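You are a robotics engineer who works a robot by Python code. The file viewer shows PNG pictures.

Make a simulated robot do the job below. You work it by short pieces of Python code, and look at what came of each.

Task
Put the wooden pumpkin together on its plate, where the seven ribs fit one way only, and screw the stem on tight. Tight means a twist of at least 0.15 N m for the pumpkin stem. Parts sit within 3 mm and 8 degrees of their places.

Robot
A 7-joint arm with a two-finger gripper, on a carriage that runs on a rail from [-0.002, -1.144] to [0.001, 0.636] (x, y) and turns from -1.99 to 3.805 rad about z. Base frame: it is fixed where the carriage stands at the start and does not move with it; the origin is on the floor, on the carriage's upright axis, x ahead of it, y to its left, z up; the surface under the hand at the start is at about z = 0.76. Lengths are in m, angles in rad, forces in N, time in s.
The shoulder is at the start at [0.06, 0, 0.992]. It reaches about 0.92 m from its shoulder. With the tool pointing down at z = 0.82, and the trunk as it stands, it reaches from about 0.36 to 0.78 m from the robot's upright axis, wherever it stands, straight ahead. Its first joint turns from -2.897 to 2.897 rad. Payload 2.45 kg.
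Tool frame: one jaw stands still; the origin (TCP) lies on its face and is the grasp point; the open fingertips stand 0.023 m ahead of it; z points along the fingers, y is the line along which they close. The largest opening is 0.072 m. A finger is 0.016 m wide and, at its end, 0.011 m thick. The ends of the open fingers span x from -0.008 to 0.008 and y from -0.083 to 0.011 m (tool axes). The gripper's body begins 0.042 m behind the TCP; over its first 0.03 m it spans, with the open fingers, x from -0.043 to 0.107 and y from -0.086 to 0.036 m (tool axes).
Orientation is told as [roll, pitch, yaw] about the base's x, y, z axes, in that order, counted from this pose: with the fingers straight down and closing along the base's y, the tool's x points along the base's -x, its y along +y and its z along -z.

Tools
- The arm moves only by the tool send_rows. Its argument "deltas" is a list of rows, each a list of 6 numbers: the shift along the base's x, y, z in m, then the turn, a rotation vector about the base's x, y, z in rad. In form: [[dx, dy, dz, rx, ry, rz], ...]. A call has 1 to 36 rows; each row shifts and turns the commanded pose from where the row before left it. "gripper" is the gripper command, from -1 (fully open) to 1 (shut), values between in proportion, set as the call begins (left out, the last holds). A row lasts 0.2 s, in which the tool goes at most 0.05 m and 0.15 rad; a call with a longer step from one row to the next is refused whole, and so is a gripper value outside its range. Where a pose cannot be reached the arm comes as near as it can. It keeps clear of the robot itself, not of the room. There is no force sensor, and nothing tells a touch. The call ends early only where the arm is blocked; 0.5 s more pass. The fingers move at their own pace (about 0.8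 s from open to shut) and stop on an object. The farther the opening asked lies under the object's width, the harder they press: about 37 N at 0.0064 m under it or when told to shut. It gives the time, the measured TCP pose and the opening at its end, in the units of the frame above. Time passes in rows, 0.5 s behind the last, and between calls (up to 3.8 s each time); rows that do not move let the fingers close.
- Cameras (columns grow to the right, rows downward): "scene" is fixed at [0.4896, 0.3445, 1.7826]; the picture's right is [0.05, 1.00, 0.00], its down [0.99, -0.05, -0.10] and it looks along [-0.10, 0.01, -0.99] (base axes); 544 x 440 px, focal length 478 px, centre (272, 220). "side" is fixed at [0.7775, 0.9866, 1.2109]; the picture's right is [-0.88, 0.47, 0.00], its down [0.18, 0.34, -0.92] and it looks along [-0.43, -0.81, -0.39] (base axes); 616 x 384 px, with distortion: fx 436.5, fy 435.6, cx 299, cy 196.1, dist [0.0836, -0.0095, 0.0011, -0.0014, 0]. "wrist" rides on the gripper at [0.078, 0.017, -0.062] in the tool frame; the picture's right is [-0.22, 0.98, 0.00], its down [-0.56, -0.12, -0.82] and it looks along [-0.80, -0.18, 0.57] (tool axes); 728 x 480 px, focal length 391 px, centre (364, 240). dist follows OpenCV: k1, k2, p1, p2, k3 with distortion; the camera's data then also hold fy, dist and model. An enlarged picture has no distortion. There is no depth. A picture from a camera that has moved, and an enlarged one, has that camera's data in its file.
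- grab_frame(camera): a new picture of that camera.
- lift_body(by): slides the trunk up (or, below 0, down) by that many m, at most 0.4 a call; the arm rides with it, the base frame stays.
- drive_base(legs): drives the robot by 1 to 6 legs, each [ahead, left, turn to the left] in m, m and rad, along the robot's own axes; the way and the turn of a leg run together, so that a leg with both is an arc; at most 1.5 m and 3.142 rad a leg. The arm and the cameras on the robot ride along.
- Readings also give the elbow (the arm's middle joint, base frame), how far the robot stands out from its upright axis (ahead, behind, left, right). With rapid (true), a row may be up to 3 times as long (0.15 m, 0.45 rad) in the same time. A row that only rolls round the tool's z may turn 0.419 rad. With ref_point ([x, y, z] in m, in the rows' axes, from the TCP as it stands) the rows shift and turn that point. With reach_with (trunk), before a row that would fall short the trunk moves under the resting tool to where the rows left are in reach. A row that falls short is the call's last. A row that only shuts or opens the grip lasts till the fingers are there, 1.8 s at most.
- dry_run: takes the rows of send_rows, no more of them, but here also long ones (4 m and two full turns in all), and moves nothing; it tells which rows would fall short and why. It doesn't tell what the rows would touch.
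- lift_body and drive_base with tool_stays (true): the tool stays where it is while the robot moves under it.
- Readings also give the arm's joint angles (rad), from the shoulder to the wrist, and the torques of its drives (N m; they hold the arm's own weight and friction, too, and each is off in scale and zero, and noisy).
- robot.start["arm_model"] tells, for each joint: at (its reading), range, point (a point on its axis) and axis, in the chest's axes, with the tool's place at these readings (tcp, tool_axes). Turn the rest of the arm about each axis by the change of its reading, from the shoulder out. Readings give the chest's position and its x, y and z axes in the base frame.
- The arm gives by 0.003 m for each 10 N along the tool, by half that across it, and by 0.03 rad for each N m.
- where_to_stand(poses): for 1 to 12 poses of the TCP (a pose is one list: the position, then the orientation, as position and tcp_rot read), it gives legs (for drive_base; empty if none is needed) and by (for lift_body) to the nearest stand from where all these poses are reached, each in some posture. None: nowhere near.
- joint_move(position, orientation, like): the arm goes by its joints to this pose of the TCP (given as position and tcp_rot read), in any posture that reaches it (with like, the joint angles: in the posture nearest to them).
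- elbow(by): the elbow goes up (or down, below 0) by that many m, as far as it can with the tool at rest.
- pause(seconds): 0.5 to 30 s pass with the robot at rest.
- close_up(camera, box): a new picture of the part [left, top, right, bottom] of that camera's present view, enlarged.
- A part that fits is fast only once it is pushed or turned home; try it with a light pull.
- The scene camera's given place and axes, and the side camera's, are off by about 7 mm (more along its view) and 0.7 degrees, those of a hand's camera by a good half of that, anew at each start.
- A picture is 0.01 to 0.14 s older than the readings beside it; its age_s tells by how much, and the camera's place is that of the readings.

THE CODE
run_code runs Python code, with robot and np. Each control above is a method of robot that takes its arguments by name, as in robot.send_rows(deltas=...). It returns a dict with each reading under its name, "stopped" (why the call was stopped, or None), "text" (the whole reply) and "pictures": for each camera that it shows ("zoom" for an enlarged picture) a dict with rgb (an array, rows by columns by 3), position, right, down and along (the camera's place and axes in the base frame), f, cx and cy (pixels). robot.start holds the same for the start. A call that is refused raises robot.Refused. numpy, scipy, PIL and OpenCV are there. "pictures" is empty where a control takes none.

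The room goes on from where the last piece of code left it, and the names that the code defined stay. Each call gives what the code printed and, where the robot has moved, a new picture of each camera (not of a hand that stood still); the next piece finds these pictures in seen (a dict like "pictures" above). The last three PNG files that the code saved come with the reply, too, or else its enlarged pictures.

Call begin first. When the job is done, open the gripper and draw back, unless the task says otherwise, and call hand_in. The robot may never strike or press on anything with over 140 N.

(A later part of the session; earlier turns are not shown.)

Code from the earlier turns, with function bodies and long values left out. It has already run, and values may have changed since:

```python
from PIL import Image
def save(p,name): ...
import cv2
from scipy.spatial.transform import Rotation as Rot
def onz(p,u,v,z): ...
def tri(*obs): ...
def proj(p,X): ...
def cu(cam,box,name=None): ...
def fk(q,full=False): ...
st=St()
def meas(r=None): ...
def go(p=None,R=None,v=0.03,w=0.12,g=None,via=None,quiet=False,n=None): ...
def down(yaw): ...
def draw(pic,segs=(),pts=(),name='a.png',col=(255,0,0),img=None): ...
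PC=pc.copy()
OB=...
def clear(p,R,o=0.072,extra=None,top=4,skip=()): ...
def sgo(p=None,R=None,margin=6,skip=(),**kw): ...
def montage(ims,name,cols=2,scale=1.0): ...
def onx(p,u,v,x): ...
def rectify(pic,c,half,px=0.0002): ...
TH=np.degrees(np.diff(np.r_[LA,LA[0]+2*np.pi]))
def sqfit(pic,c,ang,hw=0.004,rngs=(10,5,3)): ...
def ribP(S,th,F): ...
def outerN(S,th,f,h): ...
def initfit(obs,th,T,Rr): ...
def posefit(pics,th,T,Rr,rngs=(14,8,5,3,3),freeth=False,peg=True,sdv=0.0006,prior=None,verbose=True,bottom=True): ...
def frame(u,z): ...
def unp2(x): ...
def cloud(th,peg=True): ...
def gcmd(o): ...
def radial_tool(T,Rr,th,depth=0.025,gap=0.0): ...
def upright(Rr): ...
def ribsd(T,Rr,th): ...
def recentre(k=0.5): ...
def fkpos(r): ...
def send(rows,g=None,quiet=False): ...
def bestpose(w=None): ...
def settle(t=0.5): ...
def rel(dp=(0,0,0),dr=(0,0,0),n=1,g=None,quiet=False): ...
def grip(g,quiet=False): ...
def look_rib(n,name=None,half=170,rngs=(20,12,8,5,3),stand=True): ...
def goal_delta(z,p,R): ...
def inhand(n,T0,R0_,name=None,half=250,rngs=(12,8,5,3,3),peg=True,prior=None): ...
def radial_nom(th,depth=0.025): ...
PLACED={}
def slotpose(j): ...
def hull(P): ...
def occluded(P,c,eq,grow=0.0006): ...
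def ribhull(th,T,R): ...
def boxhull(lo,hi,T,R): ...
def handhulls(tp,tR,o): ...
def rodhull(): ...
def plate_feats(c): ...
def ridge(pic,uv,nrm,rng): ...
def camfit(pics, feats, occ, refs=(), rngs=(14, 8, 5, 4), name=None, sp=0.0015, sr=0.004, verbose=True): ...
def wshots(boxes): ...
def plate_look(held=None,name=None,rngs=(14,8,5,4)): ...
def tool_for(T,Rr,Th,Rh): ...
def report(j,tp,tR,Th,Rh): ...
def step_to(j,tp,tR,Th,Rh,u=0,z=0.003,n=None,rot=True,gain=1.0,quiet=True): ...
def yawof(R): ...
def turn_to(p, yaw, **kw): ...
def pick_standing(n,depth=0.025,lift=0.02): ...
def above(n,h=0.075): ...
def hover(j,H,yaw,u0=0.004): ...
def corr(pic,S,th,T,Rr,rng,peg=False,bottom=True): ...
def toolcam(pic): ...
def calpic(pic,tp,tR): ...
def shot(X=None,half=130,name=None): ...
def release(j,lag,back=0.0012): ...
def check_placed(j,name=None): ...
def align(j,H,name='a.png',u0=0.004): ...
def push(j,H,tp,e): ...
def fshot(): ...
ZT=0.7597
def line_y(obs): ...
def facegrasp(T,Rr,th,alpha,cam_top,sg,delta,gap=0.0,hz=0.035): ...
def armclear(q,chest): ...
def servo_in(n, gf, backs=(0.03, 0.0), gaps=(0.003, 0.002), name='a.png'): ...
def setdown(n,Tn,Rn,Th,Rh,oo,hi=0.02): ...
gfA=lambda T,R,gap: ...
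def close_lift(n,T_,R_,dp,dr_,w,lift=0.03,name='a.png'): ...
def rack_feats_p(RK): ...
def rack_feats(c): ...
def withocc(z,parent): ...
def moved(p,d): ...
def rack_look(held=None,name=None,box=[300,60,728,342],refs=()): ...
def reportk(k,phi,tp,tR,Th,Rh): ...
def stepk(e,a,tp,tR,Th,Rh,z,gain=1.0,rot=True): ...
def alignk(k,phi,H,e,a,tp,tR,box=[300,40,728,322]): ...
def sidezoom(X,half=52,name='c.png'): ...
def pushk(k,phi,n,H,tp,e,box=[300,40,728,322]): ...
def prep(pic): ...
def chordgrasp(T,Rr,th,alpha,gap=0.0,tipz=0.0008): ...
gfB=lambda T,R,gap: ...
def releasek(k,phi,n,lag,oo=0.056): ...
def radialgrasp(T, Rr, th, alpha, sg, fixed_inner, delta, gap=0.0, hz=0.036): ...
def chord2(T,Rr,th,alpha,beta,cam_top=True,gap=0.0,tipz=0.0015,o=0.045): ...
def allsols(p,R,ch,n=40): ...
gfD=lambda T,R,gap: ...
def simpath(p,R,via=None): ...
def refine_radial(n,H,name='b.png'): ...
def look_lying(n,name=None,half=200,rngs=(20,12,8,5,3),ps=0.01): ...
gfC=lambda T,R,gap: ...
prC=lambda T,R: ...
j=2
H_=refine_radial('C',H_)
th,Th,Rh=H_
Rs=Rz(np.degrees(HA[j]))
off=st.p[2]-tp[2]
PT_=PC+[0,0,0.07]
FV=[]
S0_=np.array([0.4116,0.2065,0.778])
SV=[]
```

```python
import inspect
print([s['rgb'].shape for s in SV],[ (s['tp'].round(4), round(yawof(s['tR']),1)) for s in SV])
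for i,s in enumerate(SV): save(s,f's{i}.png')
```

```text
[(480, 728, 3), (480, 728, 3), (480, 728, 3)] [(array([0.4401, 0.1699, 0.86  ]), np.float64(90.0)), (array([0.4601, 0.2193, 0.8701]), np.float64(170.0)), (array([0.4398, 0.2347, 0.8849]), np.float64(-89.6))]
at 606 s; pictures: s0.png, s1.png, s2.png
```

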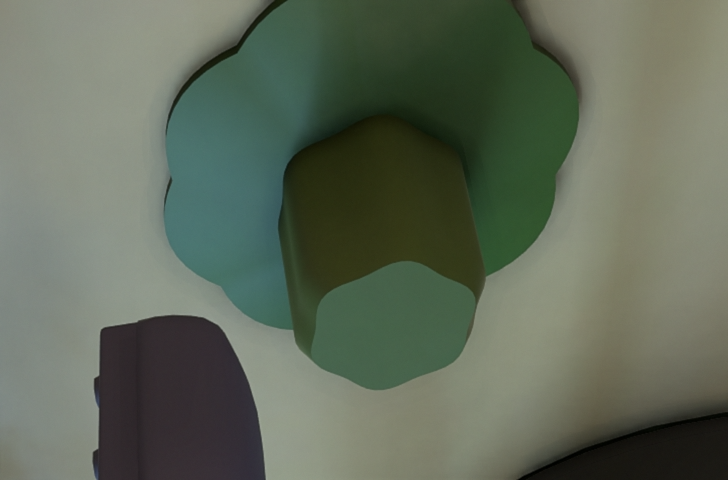

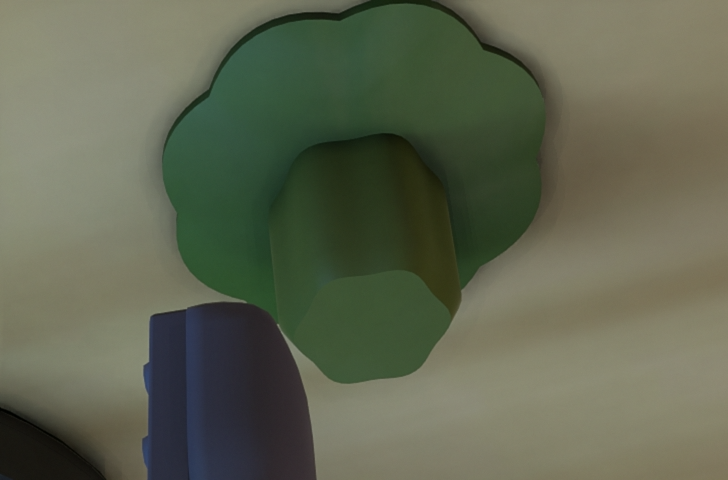

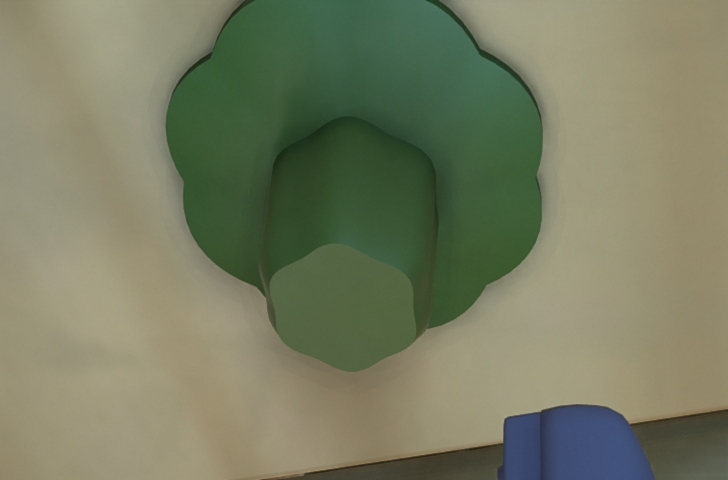

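```python
from scipy.optimize import least_squares
def topcontour(s,seed,tol=9):
    im=cv2.GaussianBlur(np.asarray(s['rgb']).astype(np.float32),(0,0),1.2)
    c=im[seed[1]-6:seed[1]+6,seed[0]-6:seed[0]+6].reshape(-1,3).mean(0)
    m=(np.linalg.norm(im-c,axis=2)<tol).astype(np.uint8)
    m=cv2.morphologyEx(m,cv2.MORPH_OPEN,np.ones((5,5),np.uint8))
    n,l=cv2.connectedComponents(m); m=(l==l[seed[1],seed[0]]).astype(np.uint8)
    cs,_=cv2.findContours(m,cv2.RETR_EXTERNAL,cv2.CHAIN_APPROX_NONE); return max(cs,key=len)[:,0,:].astype(float)+0.5
seeds=[(393,325),(366,326),(343,307)]
TC=[topcontour(s,sd,11) for s,sd in zip(SV,seeds)]
def backz(s,uv,z):
    d=np.array(s['along'])+np.outer((uv[:,0]-s['cx'])/s['f'],s['right'])+np.outer((uv[:,1]-s['cy'])/s['f'],s['down'])
    o=np.array(s['position']); return o+d*((z-o[2])/d[:,2])[:,None]
def res(x):
    out=[]
    for s,c in zip(SV,TC):
        P=backz(s,c,x[2])[:,:2]-x[:2]; r=np.hypot(*P.T); t=np.arctan2(P[:,1],P[:,0])
        out.append(r-(x[3]+x[4]*np.cos(6*(t-x[5]))))
    return np.concatenate(out)*1e3
f=least_squares(res,[0.41,0.2065,0.795,0.009,0.0005,0.0],loss='soft_l1',f_scale=0.2); print(f.x.round(5),np.degrees(f.x[5]),np.std(f.fun))
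SF=f.x
ims=[]
for s,c in zip(SV,TC):
    P=backz(s,c,SF[2])
    def r2(x):
        Q=P[:,:2]-x[:2]; r=np.hypot(*Q.T); t=np.arctan2(Q[:,1],Q[:,0]); return (r-(x[2]+x[3]*np.cos(6*(t-x[4]))))*1e3
    g=least_squares(r2,SF[[0,1,3,4,5]],loss='soft_l1',f_scale=0.1); print(g.x.round(5),np.degrees(g.x[4]).round(1),np.std(g.fun).round(2))
    t=np.linspace(0,2*np.pi,100)
    def ring(r0,a,z,n=6,ph=SF[5]): 
        r=r0+a*np.cos(n*(t-ph)); return np.c_[SF[0]+r*np.cos(t),SF[1]+r*np.sin(t),z+0*t]
    im=draw(s,[ring(SF[3],SF[4],SF[2]),ring(0.0105,0.0006,ZT+0.004),ring(0.0105,0.0006,SF[2]-0.005),ring(0.029,0,ZT+0.003)],name=None)
    for u,v in c: im[int(v),int(u)]=(255,255,0)
    ims.append(im)
for i,im in enumerate(ims): Image.fromarray(im).save(f's{i}.png')
```

```text
[ 0.4102  0.2073  0.7949  0.0102 -0.0005 -0.1976] -11.32413314788044 0.6858122706759011
[ 0.4102  0.2073  0.0101 -0.0005 -0.1991] -11.4 0.11
[ 0.4104  0.2074  0.0104 -0.0006 -0.1998] -11.5 0.98
[ 0.4102  0.2073  0.0102 -0.0005 -0.1934] -11.1 0.07
at 606 s; pictures: s0.png, s1.png, s2.png
```

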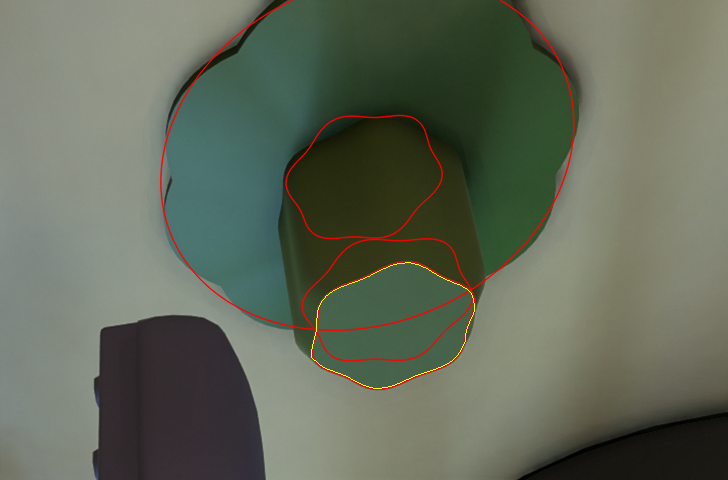

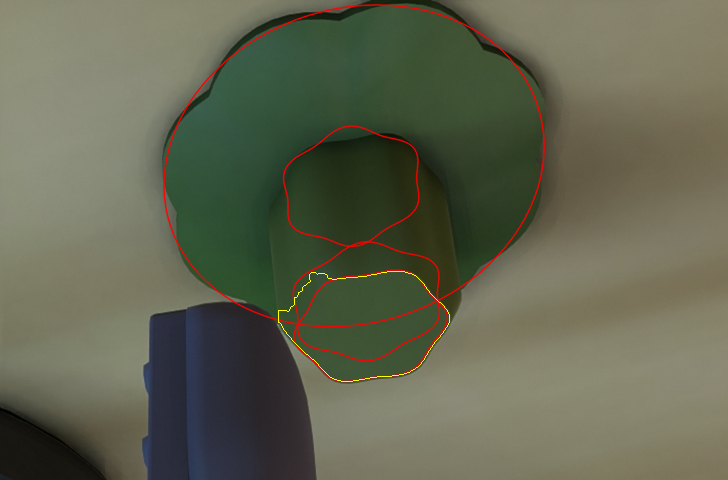

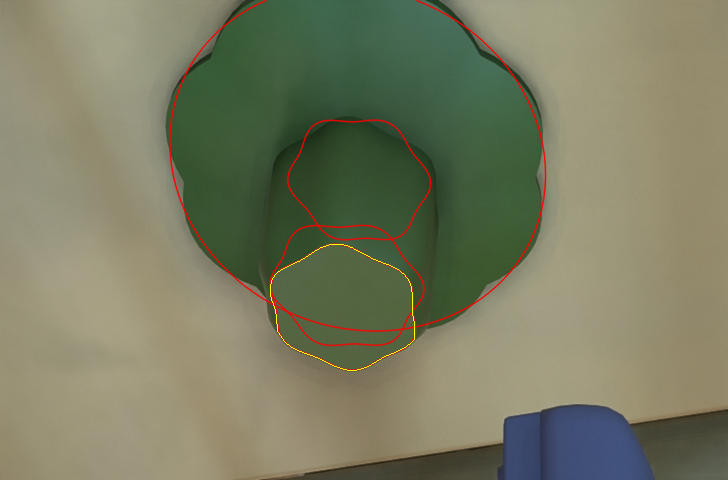

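```python
t=np.linspace(0,2*np.pi,200)
def ring(r0,a,z,n=6,ph=SF[5],c=SF[:2]):
    r=r0+a*np.cos(n*(t-ph)); return np.c_[c[0]+r*np.cos(t),c[1]+r*np.sin(t),z+0*t]
for i,s in enumerate(SV):
    im=draw(s,[ring(0.0125,-0.0006,ZT+0.003),ring(0.0118,-0.0006,SF[2]-0.005),ring(0.03,0,ZT+0.003)],name=None)
    im=(np.clip((im/255.)**0.7,0,1)*255).astype(np.uint8); Image.fromarray(im).save(f's{i}.png')
z=sidezoom([0.4102,0.2073,0.78],half=52,name='c.png')
```

```text
at 606 s; pictures: s1.png, s2.png, c.png
```

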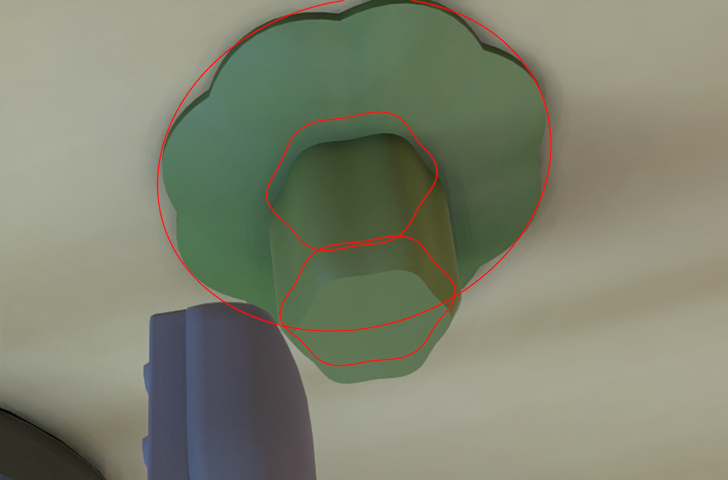

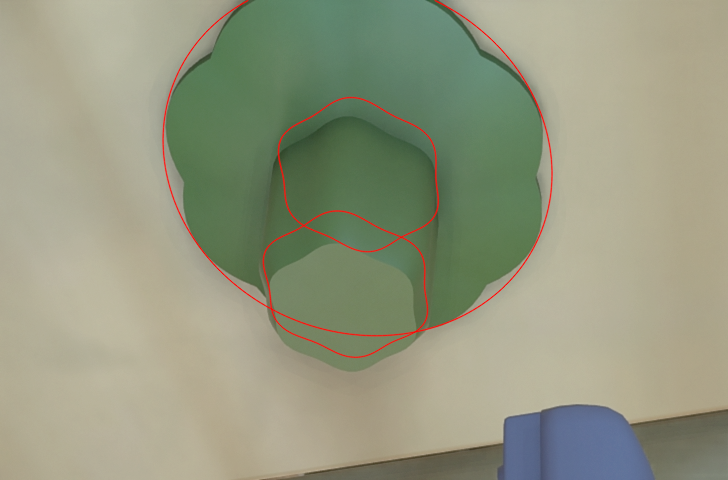

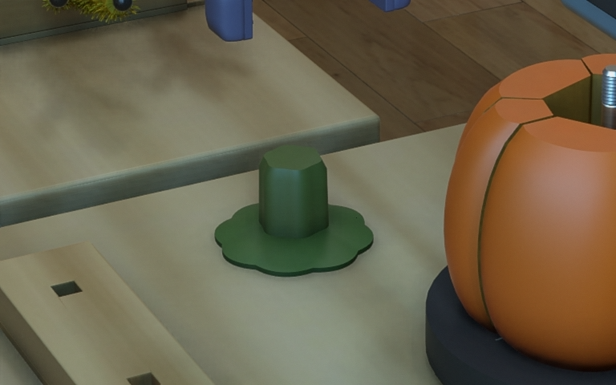

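```python
ims=[]
for s in FV:
    X=np.array([PC[0],PC[1],0.860]); u,v=proj(s,X)[0]
    print(s['rgb'].shape,s['tp'].round(3),round(yawof(s['tR'])),u,v,s['f'], np.linalg.norm(X-s['position']))
    im=np.asarray(s['rgb']).astype(np.uint8)
    k=4; hw=60
    u0,v0=int(u-hw),int(v-hw)
    cr=cv2.resize(im[max(v0,0):v0+2*hw,max(u0,0):u0+2*hw],None,fx=k,fy=k,interpolation=cv2.INTER_CUBIC)
    d=dict(s); d['rgb']=cr; d['f']=s['f']*k; d['fy']=d['f']; d['cx']=(s['cx']-max(u0,0))*k; d['cy']=(s['cy']-max(v0,0))*k
    ims.append(draw(d,[ring(0.0025,0,0.866,c=PC),[[PC[0],PC[1],0.84],[PC[0],PC[1],0.866]]],name=None))
montage(ims,'a.png',cols=3)
z=sidezoom([PC[0],PC[1],0.86],half=30,name='c.png')
```

```text
(480, 728, 3) [0.366 0.3   0.935] 75 367.7463501379263 220.87891251353244 748.1 0.1757315506236527
(480, 728, 3) [0.42  0.34  0.935] 170 367.5259706554732 271.96168343393344 748.1 0.20232332742903475
(480, 728, 3) [0.37  0.37  0.935] -90 363.15956148100463 272.4969634205986 748.1 0.1869088873553768
at 606 s; pictures: a.png, c.png
```

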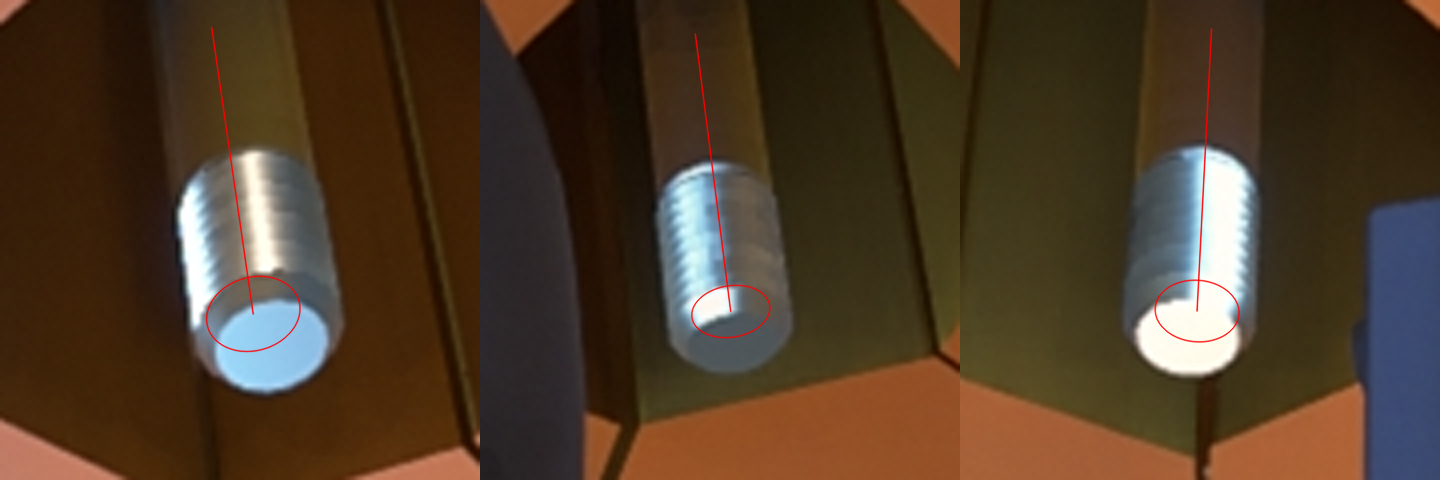

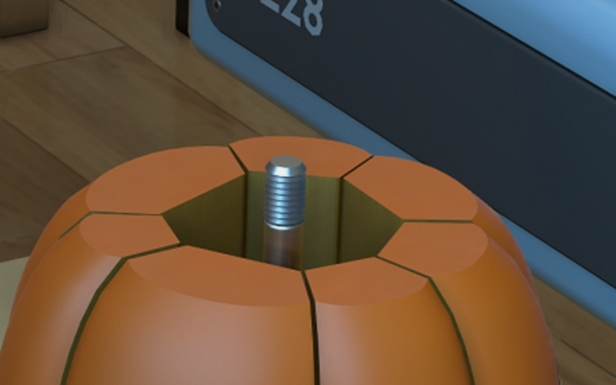

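```python
obs=[]
for s,(a,b) in zip(FV,[(272,346),(250,343),(228,337)]):
    u,v=proj(s,np.array([PC[0],PC[1],0.860]))[0]; u0,v0=int(u-60),int(v-60)
    obs.append((s,u0+(a+.5)/4,v0+(b+.5)/4))
RT,e=tri(*obs); print(RT.round(4),e, PC)
print(OB.keys() if hasattr(OB,'keys') else type(OB))
```

```text
[0.3504 0.332  0.8684] [0.0002, 0.0001, 0.0001] [0.3509 0.3316 0.7783]
dict_keys(['table', 'rod', 'plate', 'rack0', 'rack1', 'sill', 'wall', 'lantern', 'cards', 'stem', 'board', 'chest', 'p6', 'p3', 'p4', 'p0', 'p1', 'p5', 'p2'])
at 606 s; pictures: none, as the robot has not moved
```

```python
SC=np.array([SF[0],SF[1],ZT]); YS=138.7; HW=0.0116
Rg=down(YS)
pg=np.array([SC[0],SC[1],ZT+0.0105+0.023])+Rg[:,1]*(HW+0.003)
print(pg, clear(pg,Rg,0.045,None,5))
sgo([0.43,0.20,0.93],g=gcmd(0.045))
turn_to(np.r_[pg[:2],0.93],YS,w=0.14)
sgo(np.r_[pg[:2],0.835])
settle()
s=shot(np.r_[SC[:2],0.785],half=130,name='a.png')
draw(s,[ring(SF[3],SF[4],SF[2]),ring(0.012,-0.0006,ZT+0.007)],name='a.png'); print(s['tp'],yawof(s['tR']))
```

```text
[0.4006 0.1963 0.7932] [(-14.7, 'fix', 'stem'), (1.7, 'mov', 'stem'), (10.5, 'fix', 'table'), (10.5, 'mov', 'table'), (25.0, 'body', 'p1')]
clear [(26.5, 'mov', 'p1'), (42.6, 'mov', 'p0')] at [0.4306 0.2002 0.9312] [  0.5   0.3 -89.6] err mm [0.6 0.2 1.2] mrad [ 6. -8.  7.] open 0.0446 q [-0.27  0.33 -0.08  2.24 -0.11  0.66  1.54]
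clear [(69.8, 'mov', 'p1'), (73.3, 'mov', 'p2')] at [0.4019 0.196  0.93  ] [  0.1   0.4 139.4] err mm [ 1.4 -0.3 -0. ] mrad [-6. -4. 12.] open 0.0446 q [ 0.54  0.42  0.92  2.32 -0.78  0.74 -1.8 ]
clear [(15.0, 'fix', 'stem'), (15.1, 'mov', 'stem')] at [0.4007 0.1975 0.8343] [  0.3   0.3 139.2] err mm [ 0.1  1.2 -0.7] mrad [-8. -1.  9.] open 0.0446 q [ 0.25  0.6   0.58  2.38 -1.08  0.46 -1.38]
[0.4008 0.1972 0.8348] 139.1827738499758
at 615 s; pictures: scene, wrist, side, a.png
```

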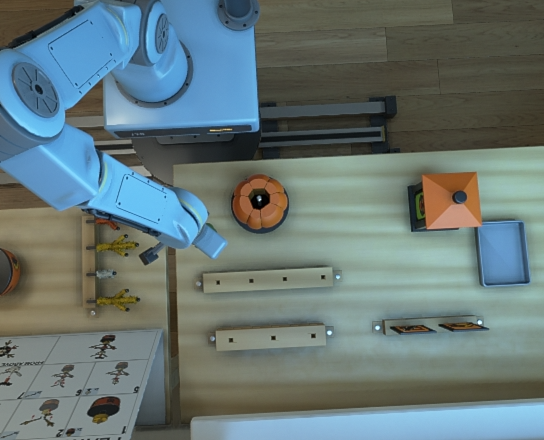

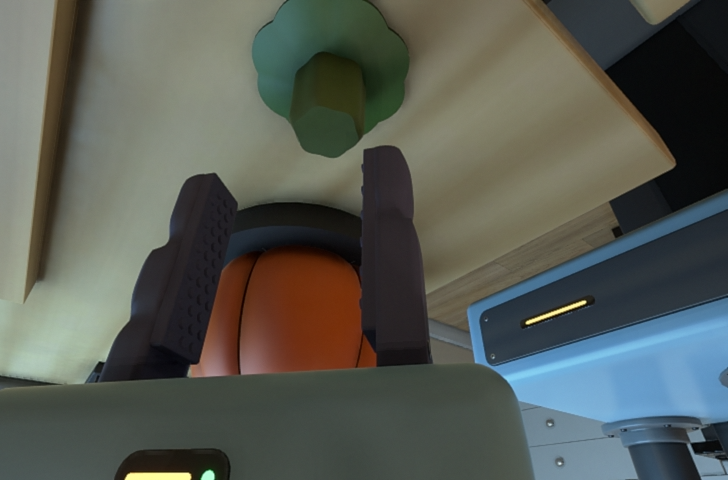

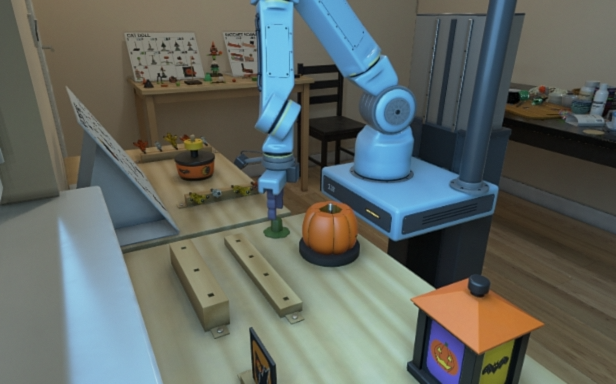

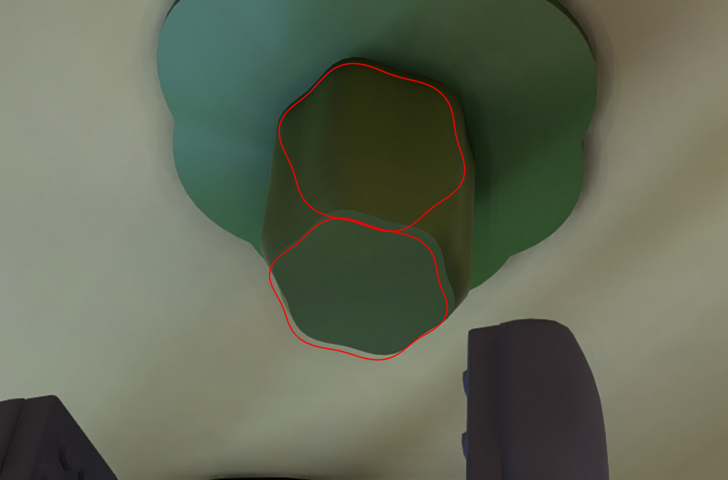

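```python
def stemtop(s,X0,ph0,name=None,fixz=None,tol=8):
    # s: picture with camera in some frame whose z is the stem axis
    u,v=proj(s,X0)[0]; c=topcontour(s,(int(u),int(v)),tol)
    def rs(x):
        z=x[2] if fixz is None else fixz
        P=backz(s,c,z)[:,:2]-x[:2]; r=np.hypot(*P.T); t_=np.arctan2(P[:,1],P[:,0])
        return np.r_[(r-(SF[3]+SF[4]*np.cos(6*(t_-x[3]))))*1e3,(x[2]-z)*1e3]
    g=least_squares(rs,np.r_[X0,ph0],loss='cauchy',f_scale=0.12)
    if name:
        im=draw(s,[ring(SF[3],SF[4],g.x[2],ph=g.x[3],c=g.x[:2])],name=None)
        for a,b in c: im[int(b),int(a)]=(255,255,0)
        Image.fromarray(im).save(name)
    return g.x[:3],g.x[3],np.median(abs(g.fun))
X,ph,e=stemtop(s,SF[:3],SF[5],'a.png'); print(X.round(4),np.degrees(ph),e)
X,ph,e=stemtop(s,SF[:3],SF[5],None,fixz=SF[2]); print(X.round(4),np.degrees(ph),e, 'tool',(s['tR'].T@(X-s['tp'])).round(4))
pg=np.array([X[0],X[1],ZT+0.0105+0.023])+Rg[:,1]*(HW+0.0025)
sgo(np.r_[pg[:2],0.812],skip=('stem',),v=0.012)
sgo(pg+[0,0,0.001],skip=('stem',),v=0.008)
settle()
s=shot(np.r_[SC[:2],0.78],half=170,name='b.png'); print(s['tp'],pg)
z=sidezoom([0.4102,0.2073,0.78],half=40,name='c.png')
```

```text
[0.4099 0.2067 0.7939] -10.694636219074026 0.1214094305047389
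[0.4103 0.206  0.7949] -10.663897832347534 0.16256547474136596 tool [ 0.0012 -0.013   0.0398]
clear [(25.1, 'body', 'p2'), (25.2, 'side', 'p1')] at [0.4007 0.1957 0.8121] [  0.2   0.4 139.3] err mm [-0.3  0.3  0.1] mrad [-7. -3. 10.] open 0.0446 q [ 0.18  0.65  0.48  2.39 -1.17  0.38 -1.26]
clear [(11.5, 'fix', 'table'), (11.5, 'mov', 'table')] at [0.4012 0.1961 0.7946] [  0.2   0.5 139.2] err mm [0.2 0.7 0.4] mrad [-8. -4.  9.] open 0.0446 q [ 0.11  0.68  0.4   2.38 -1.24  0.32 -1.16]
[0.4013 0.196  0.7942] [0.401  0.1954 0.7932]
at 618 s; pictures: scene, wrist, side, a.png, b.png, c.png
```

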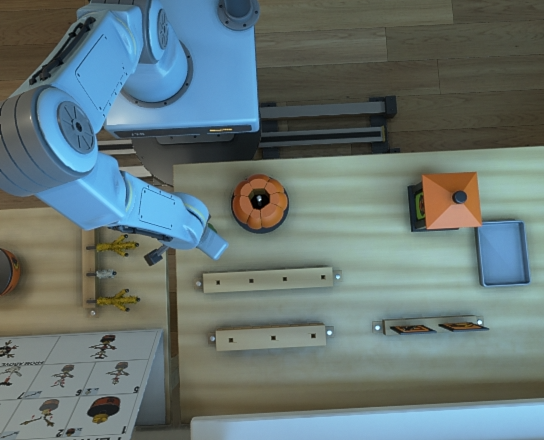

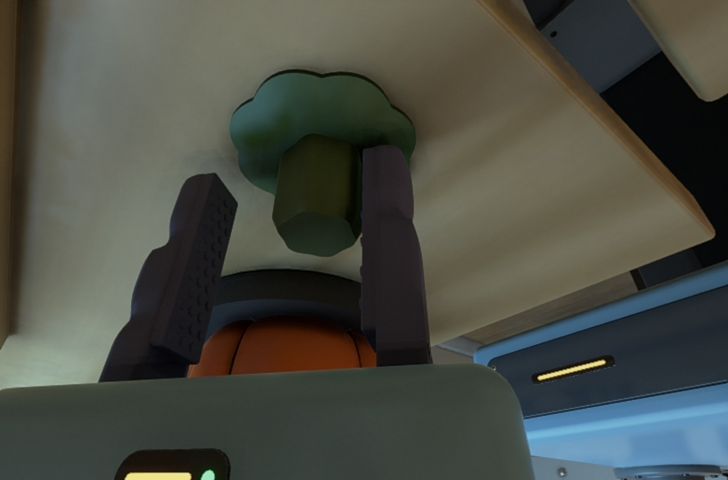

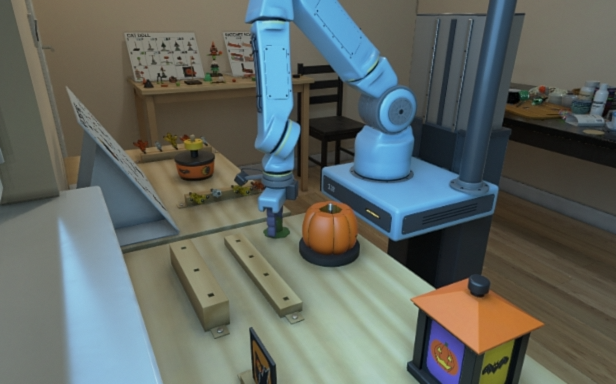

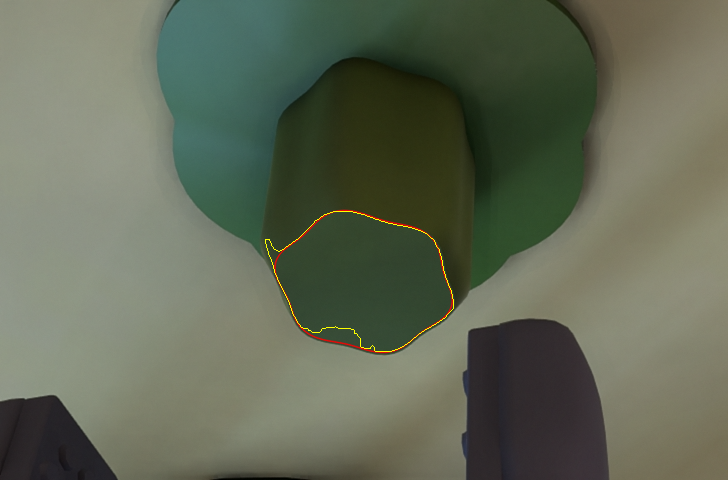

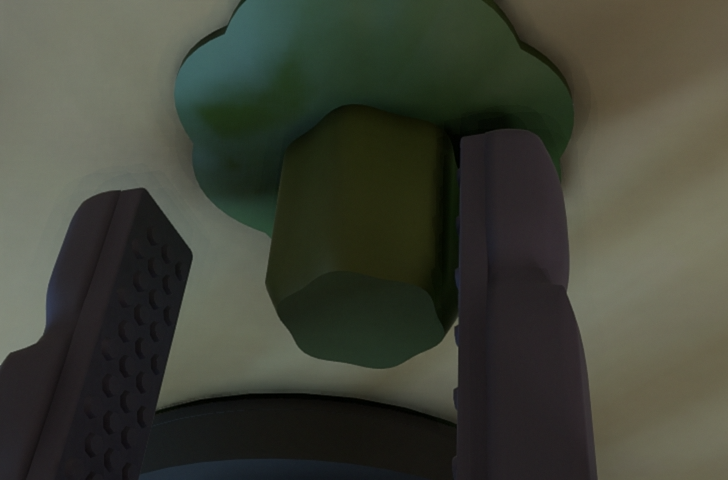

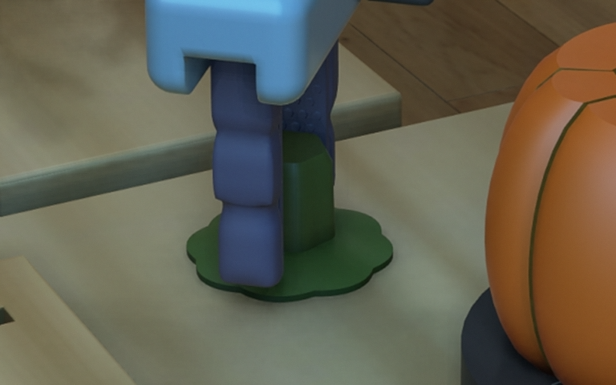

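```python
from scipy.ndimage import map_coordinates
def edgefit(s,model,x0,rngs=(12,6,4),name=None,prior=None,mask=None):
    im=cv2.GaussianBlur(np.sqrt(np.asarray(s['rgb']).astype(np.float32)),(0,0),1.3); x=np.array(x0,float); H_,W_=im.shape[:2]
    for rg in rngs:
        E=[];Nn=[];Wt=[]
        for P in model(x):
            uv=proj(s,P); tg=np.gradient(uv,axis=0); tg/=np.linalg.norm(tg,axis=1)[:,None]; nn=np.c_[-tg[:,1],tg[:,0]]
            o=np.arange(-rg,rg+.01,0.25); Q=uv[:,None]+nn[:,None]*o[None,:,None]-0.5
            V=np.stack([map_coordinates(im[...,k],[Q[...,1],Q[...,0]],order=1,mode='nearest') for k in range(3)],-1)
            G=np.linalg.norm(V[:,4:]-V[:,:-4],axis=2); k=G.argmax(1); w=G.max(1)
            ok=(k>0)&(k<G.shape[1]-1)&(uv[:,0]>5)&(uv[:,0]<W_-5)&(uv[:,1]>5)&(uv[:,1]<H_-5)
            if mask is not None: ok&=mask(uv)
            E.append(uv+nn*o[k+2][:,None]); Nn.append(nn); Wt.append(ok*np.clip(w/0.25,0,1))
        E=np.vstack(E);Nn=np.vstack(Nn);Wt=np.concatenate(Wt)
        def rs(y):
            r=((proj(s,np.vstack(model(y)))-E)*Nn).sum(1)*Wt
            return r if prior is None else np.r_[r,prior(y)]
        g=least_squares(rs,x,loss='cauchy',f_scale=1.0,x_scale='jac'); x=g.x
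    if name:
        I=draw(dict(s,rgb=(np.asarray(s['rgb'])/255.)**0.6*255),model(x),name=None)
        for (a,b),w in zip(E,Wt):
            if w>0.3: I[int(np.clip(b,0,H_-1)),int(np.clip(a,0,W_-1))]=(255,255,0)
        Image.fromarray(I).save(name)
    return x,float(np.median(abs(g.fun[:len(Wt)][Wt>0.3])))
def topmodel(x): return [ring(SF[3],SF[4],x[2],ph=x[3],c=x[:2])]
tc=toolcam(s)
x,e=edgefit(tc,topmodel,[0,-0.0138,-0.0007,np.pi/2],name='a.png',prior=lambda y:[(y[2]+0.0007)/0.0003]); print(x.round(4),np.degrees(x[3]),e)
```

```text
[ 0.001  -0.0129 -0.0014  1.5766] 90.33285238210834 0.2284303210375897
at 618 s; pictures: a.png
```

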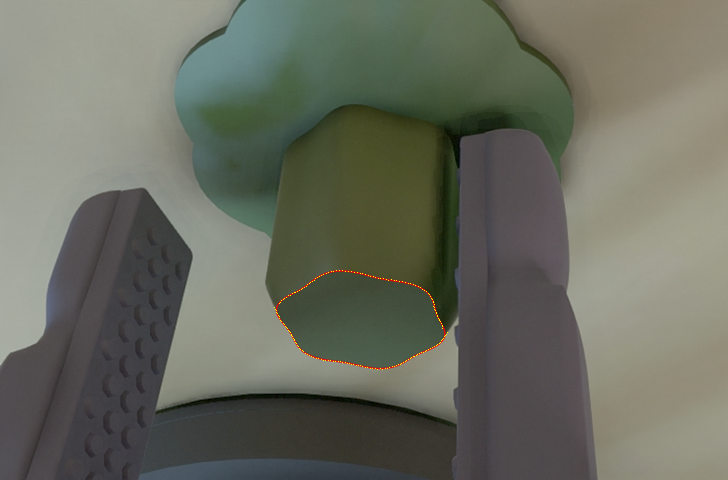

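```python
go(st.p-st.R[:,1]*0.0012+st.R[:,0]*0.0003+[0,0,-0.0006],n=2)
grip(gcmd(0.028)); r=grip(1.0); settle()
s=shot(np.r_[SC[:2],0.78],half=170,name='b.png'); tc=toolcam(s); SG0=s
x,e=edgefit(tc,topmodel,[0,-0.011,-0.001,np.pi/2],name='a.png'); print(x.round(4),np.degrees(x[3]),e, s['tp'], st.last['opening'])
rel((0,0,0.004),n=1); rel((0,0,0.03),n=2); settle()
s=shot(st.p+st.R@np.array([0,-0.011,0.014]),half=170,name='b.png'); tc=toolcam(s); SG1=s
x,e=edgefit(tc,topmodel,x,name='b.png'); print(x.round(4),np.degrees(x[3]),e, s['tp'], st.last['opening'])
```

```text
at [0.4021 0.1967 0.7931] [  0.2   0.5 139.2] err mm [-0.   0.3 -0.7] mrad [-8. -4.  9.] open 0.0446 q [ 0.11  0.69  0.39  2.38 -1.24  0.32 -1.16]
at [0.402  0.1967 0.7931] [  0.2   0.5 139.2] err mm [-0.1  0.2 -0.3] mrad [-8. -4.  9.] open 0.0282 q [ 0.11  0.69  0.39  2.38 -1.24  0.32 -1.16]
at [0.402  0.1967 0.7931] [  0.2   0.5 139.2] err mm [-0.1  0.1 -0.2] mrad [-8. -4.  9.] open 0.0254 q [ 0.11  0.69  0.39  2.38 -1.24  0.32 -1.16]
[ 0.0003 -0.0117 -0.0027  1.5663] 89.74262432706303 0.2300757092975079 [0.4021 0.1967 0.7933] 0.0254
at [0.4025 0.196  0.7975] [  0.3   0.4 139.4] err mm [ 0.5 -0.6  0.2] mrad [-8. -2. 12.] open 0.0254 q [ 0.12  0.68  0.41  2.38 -1.23  0.33 -1.18]
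at [0.4022 0.1958 0.8284] [  0.3   0.4 139.4] err mm [-0.1 -0.6  1. ] mrad [-8. -2. 12.] open 0.0254 q [ 0.23  0.62  0.55  2.38 -1.1   0.44 -1.36]
[ 0.0006 -0.0116 -0.0029  1.564 ] 89.61200044838758 0.247572934389713 [0.4021 0.1963 0.8278] 0.0254
at 622 s; pictures: scene, wrist, side, a.png, b.png
```

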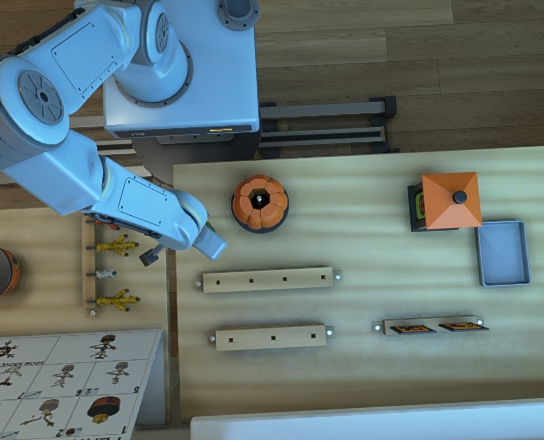

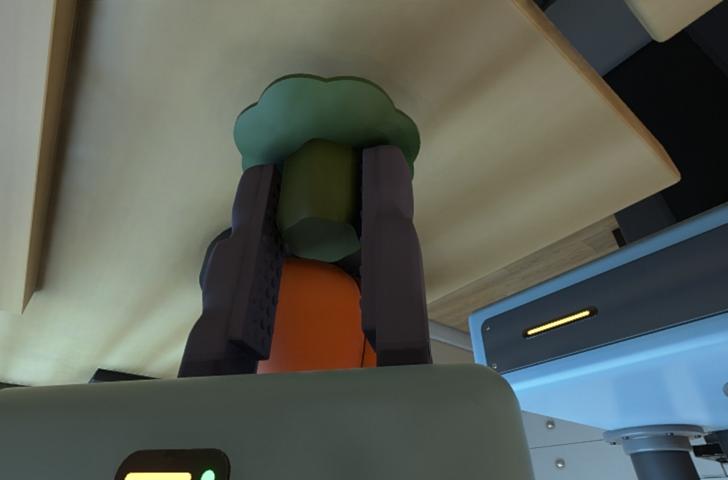

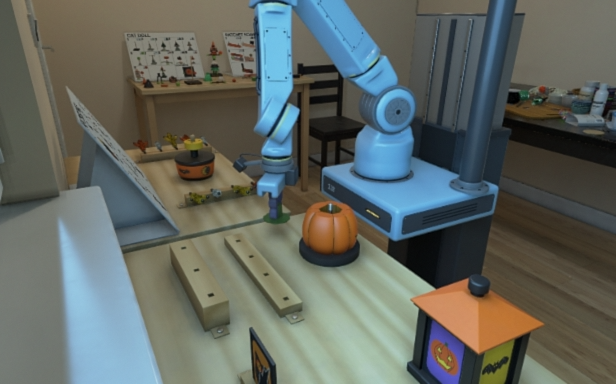

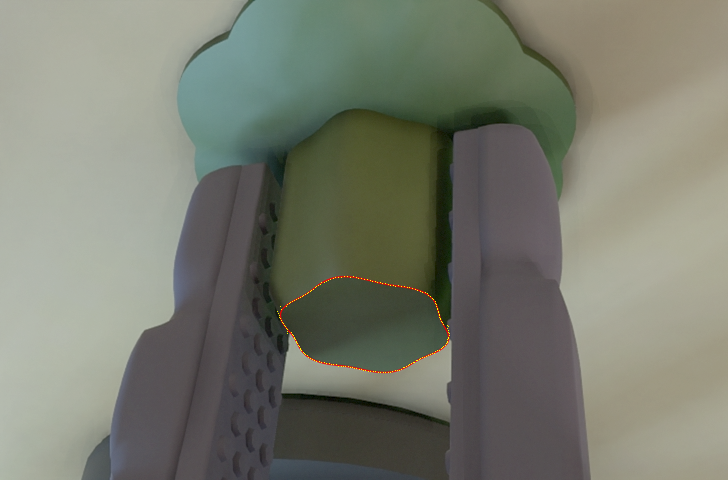

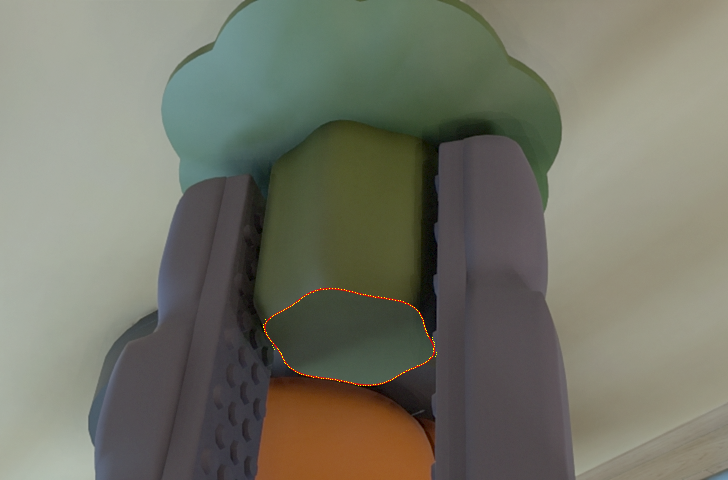

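```python
def ring2(c,r0,a,z,ph):
    r=r0+a*np.cos(6*(t-ph)); return np.c_[c[0]+r*np.cos(t),c[1]+r*np.sin(t),z+0*t]
# joint fit of top face in three views
def multifit(views,model,x0,rngs=(8,5,4),masks=None):
    x=np.array(x0,float); ims=[cv2.GaussianBlur(np.sqrt(np.asarray(s['rgb']).astype(np.float32)),(0,0),1.3) for s in views]
    for rg in rngs:
        D=[]
        for s,im in zip(views,ims):
            P=model(x); uv=proj(s,P); tg=np.gradient(uv,axis=0); tg/=np.linalg.norm(tg,axis=1)[:,None]; nn=np.c_[-tg[:,1],tg[:,0]]
            o=np.arange(-rg,rg+.01,0.25); Q=uv[:,None]+nn[:,None]*o[None,:,None]-0.5
            V=np.stack([map_coordinates(im[...,k],[Q[...,1],Q[...,0]],order=1,mode='nearest') for k in range(3)],-1)
            G=np.linalg.norm(V[:,4:]-V[:,:-4],axis=2); k=G.argmax(1); w=G.max(1)
            ok=(k>0)&(k<G.shape[1]-1)&(uv[:,0]>5)&(uv[:,0]<723)&(uv[:,1]>5)&(uv[:,1]<475)
            D.append((uv+nn*o[k+2][:,None],nn,ok*np.clip(w/0.25,0,1)))
        g=least_squares(lambda y:np.concatenate([((proj(s,model(y))-E)*n_).sum(1)*w for s,(E,n_,w) in zip(views,D)]),x,loss='cauchy',f_scale=1.0,x_scale='jac'); x=g.x
    return x,np.median(abs(g.fun[np.concatenate([d[2] for d in D])>0.3]))
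x,e=multifit(SV,lambda y:ring2(y[:2],y[3],y[4],y[2],y[5]),SF); print(x.round(5),e); SF2=x
# flange notches in the views
print('notches')
N={0:[(238,47),(170,179),(221,287),(534,44),(556,176)],1:[(210,93),(340,17),(483,45),(540,160),(177,211),(478,268)],2:[(211,57),(480,50),(183,180),(537,178),(485,286),(258,287)]}
for i in N:
    for uv in N[i]:
        P=onz(SV[i],*uv,ZT+0.002)[:2]-SF2[:2]; print(i,uv,round(np.hypot(*P),4),round(np.degrees(np.arctan2(P[1],P[0])),1))
```

```text
[ 0.4102  0.2072  0.795   0.0104 -0.0005 -0.1949] 0.4817011932456487
notches
0 (238, 47) 0.0272 -56.1
0 (170, 179) 0.0277 -9.3
0 (221, 287) 0.0282 36.1
0 (534, 44) 0.0274 -147.3
0 (556, 176) 0.0281 166.1
1 (210, 93) 0.027 34.1
1 (340, 17) 0.0271 -11.8
1 (483, 45) 0.0276 -57.0
1 (540, 160) 0.0286 -104.3
1 (177, 211) 0.0276 79.9
1 (478, 268) 0.0287 -148.2
2 (211, 57) 0.0272 125.1
2 (480, 50) 0.0275 34.1
2 (183, 180) 0.0279 170.0
2 (537, 178) 0.0277 -12.6
2 (485, 286) 0.0281 -58.3
2 (258, 287) 0.0282 -144.7
at 622 s; pictures: none, as the robot has not moved
```

```python
def flange(c,rn,b,z,ph,tt):
    r=rn+b*np.abs(np.sin(4*(tt-ph))); return np.c_[c[0]+r*np.cos(tt),c[1]+r*np.sin(tt),z+0*tt]
tt=np.linspace(0,2*np.pi,400)
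x,e=multifit(SV,lambda y:flange(SF2[:2],y[0],y[1],y[2],y[3],tt),[0.0275,0.0022,ZT+0.002,SF2[5]],rngs=(5,4,3)); print(x.round(5),x[2]-ZT,e); FL=x
draw(dict(SV[1],rgb=(SV[1]['rgb']/255.)**0.6*255),[flange(SF2[:2],*FL,tt)],name='a.png')
SH=SF2[2]-ZT
def stem_pts(y,tt=np.radians(np.linspace(-85,75,200))):
    # tool frame; y = bottom centre xyz, tilt x, tilt y, phase(of a flat), notch phase
    Rm=Rot.from_rotvec([y[3],y[4],0]).as_matrix()
    top=ring2((0,0),SF2[3],SF2[4],-SH,y[5]); fl=flange((0,0),FL[0],FL[1],-(FL[2]-ZT),y[6],tt)
    return [top@Rm.T+y[:3],fl@Rm.T+y[:3]]
for k,s in enumerate([SG0,SG1]):
    tc=toolcam(s); d=s['tR'].T@np.array([np.cos(SF2[5]),np.sin(SF2[5]),0]); pn=np.arctan2(d[1],d[0]) if k==0 else pn
    x,e=edgefit(tc,stem_pts,[-0.0005,-0.012,0.0336,0,0,np.pi/2,pn],rngs=(12,6,3,3),name='bc'[k]+'.png',prior=lambda y:[y[3]/0.02,y[4]/0.02]); print(x.round(4),np.degrees(x[3:]).round(1),e)
SX=x
```

```text
[ 0.0278  0.0022  0.7625 -0.1974] 0.0027966412281219544 0.9175576408582665
[-0.0028 -0.013   0.0346  0.0095 -0.0125  1.5765 -0.5192] [  0.5  -0.7  90.3 -29.7] 0.2597898181856847
[-0.0014 -0.0123  0.0337  0.0006 -0.0057  1.5659 -0.5268] [  0.   -0.3  89.7 -30.2] 0.25833012745673706
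at 622 s; pictures: a.png, b.png, c.png
```

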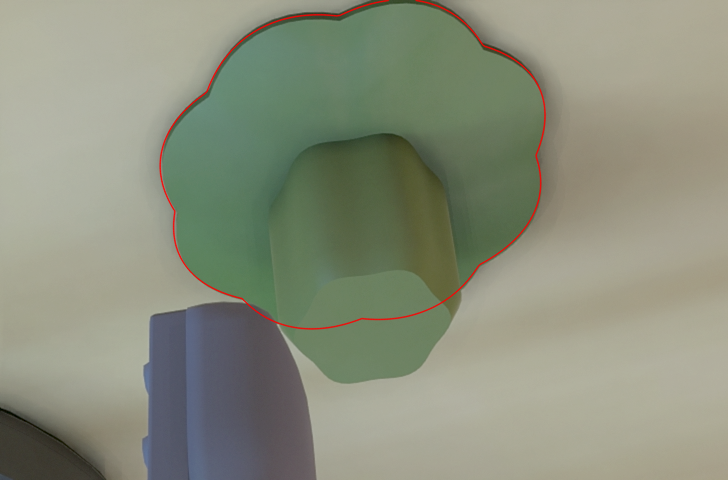

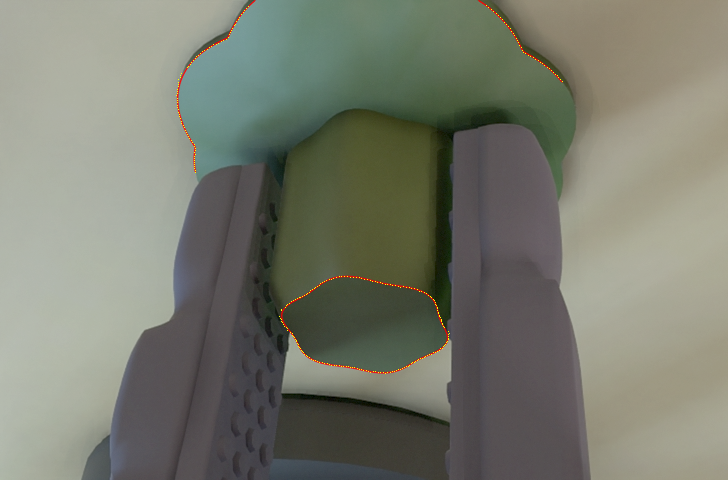

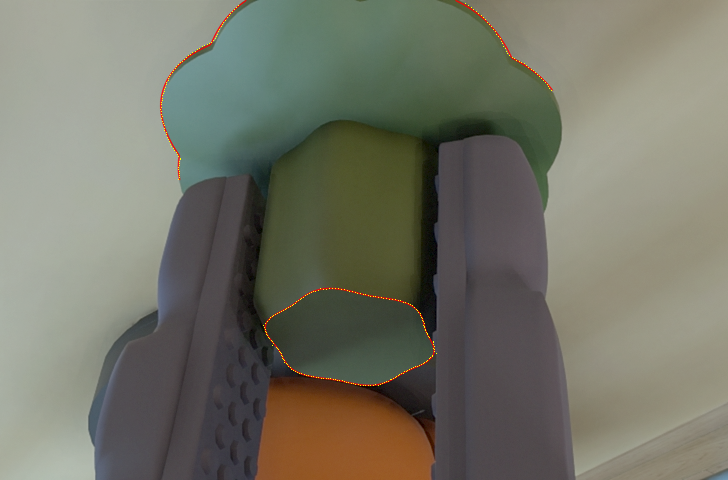

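```python
SB=np.array([-0.001,-0.0123,0.0336])
st.held=np.vstack([np.c_[SB[0]+0.03*np.cos(t[::8]),SB[1]+0.03*np.sin(t[::8]),SB[2]+0*t[::8]]])
OB.pop('stem',None)
AX=np.array([0.3505,0.3319])
def tcp_for(yaw,zb,ax=None,sb=None):
    ax=AX if ax is None else ax; sb=SB if sb is None else sb
    return np.r_[ax,zb]-down(yaw)@sb
sgo(np.r_[st.p[:2],0.935],v=0.025)
turn_to(tcp_for(180,0.895),180,v=0.025)
def spin_rows(y0,y1,dz=0.0,step=8.0,sb=None):
    sb=SB if sb is None else sb
    n=max(1,int(np.ceil(abs(y1-y0)/step))); ys=np.linspace(y0,y1,n+1); rows=[]
    for a,b in zip(ys[:-1],ys[1:]):
        d=-(down(b)-down(a))@sb+[0,0,dz/n]; rows.append([float(v) for v in np.r_[d,0,0,np.radians(b-a)]])
    return rows
print(robot.dry_run(deltas=spin_rows(180,-130,step=10))['text'])
print(robot.dry_run(deltas=spin_rows(180,230,step=10))['text'])
```

```text
clear [(25.5, 'held', 'p1'), (31.0, 'side', 'p1')] Traceback (most recent call last):
  File "code10", line 32, in go
    return send(rows_to(st.p,st.R,p,R,v,w,via,n),g,quiet)
  File "code31", line 10, in send
    mp,mR=meas(); mp=0.5*(mp+fkpos(r))
                             ~~~~~^^^
  File "code31", line 2, in fkpos
    def fkpos(r): return np.array(r['chest position'])+np.array(r['chest axes']).T@(fk(r['joint angles'])[0]+st.choff)
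                                                                                    ~~^^^^^^^^^^^^^^^^^^^
  File "code8", line 9, in fk
    pts.append(R@PT[i]+t);axs.append(R@AX[i])
                                     ~^~~~~~
ValueError: matmul: Input operand 1 does not have enough dimensions (has 0, gufunc core with signature (n?,k),(k,m?)->(n?,m?) requires 1)
at 623 s; pictures: scene, wrist, side
```

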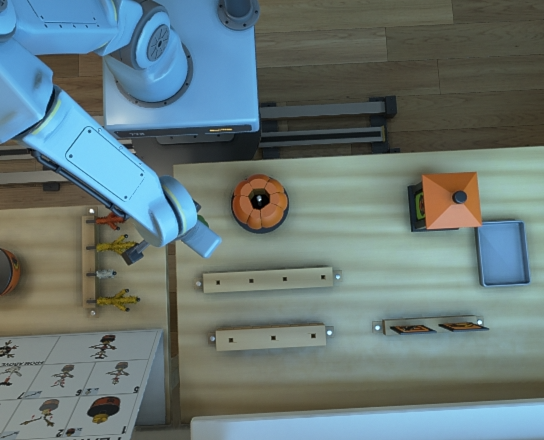

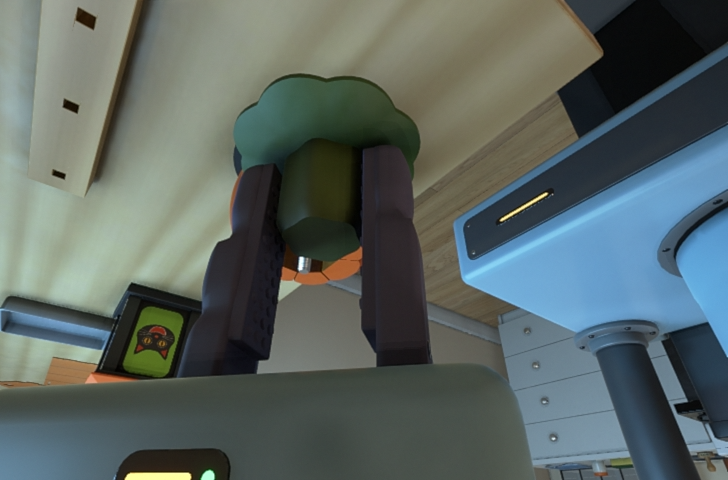

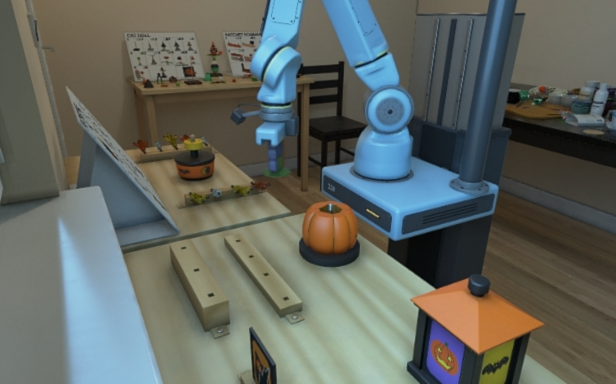

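```python
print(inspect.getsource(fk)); print(robot.start['arm_model'].keys() if hasattr(robot.start['arm_model'],'keys') else robot.start['arm_model'])
import types
mine={'t','tt','N','FL','SH','SB','SX','SC','HW','RT','TC','ring','res','f','s','x','e','flange','edgefit','multifit','AX','SF','SF2','obs','ims','X','ph','pg','Rg','YS','tc','SG0','SG1','backz','seeds','z','d','pn','k','hw','r','g','P','c','u','v','im','cr','i','uv','a','b','topmodel','stemtop','ring2','topcontour'}
import dis
def gl(co):
    o={i.argval for i in dis.get_instructions(co) if i.opname=='LOAD_GLOBAL'}
    for c_ in co.co_consts:
        if isinstance(c_,types.CodeType): o|=gl(c_)
    return o
for n_,f_ in list(globals().items()):
    if isinstance(f_,types.FunctionType) and f_.__code__.co_filename.startswith('code'):
        b_=gl(f_.__code__)&mine
        if b_: print(n_,f_.__code__.co_filename,b_)
for n_,f_ in OB.items():
    b_=gl(f_.__code__)&mine
    if b_: print('OB',n_,b_)
```

```text
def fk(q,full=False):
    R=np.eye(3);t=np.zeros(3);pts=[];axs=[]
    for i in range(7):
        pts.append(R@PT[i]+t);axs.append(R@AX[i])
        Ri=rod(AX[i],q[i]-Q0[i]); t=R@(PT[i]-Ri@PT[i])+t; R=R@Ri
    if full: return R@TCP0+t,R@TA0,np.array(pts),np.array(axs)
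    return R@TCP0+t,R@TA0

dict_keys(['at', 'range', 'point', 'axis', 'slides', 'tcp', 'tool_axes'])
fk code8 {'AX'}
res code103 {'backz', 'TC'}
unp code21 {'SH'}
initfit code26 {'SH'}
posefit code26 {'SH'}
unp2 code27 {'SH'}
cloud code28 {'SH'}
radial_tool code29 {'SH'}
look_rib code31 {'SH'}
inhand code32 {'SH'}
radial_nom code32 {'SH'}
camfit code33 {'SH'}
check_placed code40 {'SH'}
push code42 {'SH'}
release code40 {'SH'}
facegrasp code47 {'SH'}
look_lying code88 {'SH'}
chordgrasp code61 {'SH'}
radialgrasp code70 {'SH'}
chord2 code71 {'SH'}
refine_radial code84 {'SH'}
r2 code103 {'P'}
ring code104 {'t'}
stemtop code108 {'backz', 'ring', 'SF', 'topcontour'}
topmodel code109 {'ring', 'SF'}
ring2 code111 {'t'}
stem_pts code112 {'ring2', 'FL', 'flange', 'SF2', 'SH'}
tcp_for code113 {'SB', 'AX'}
at 623 s; pictures: none, as the robot has not moved
```

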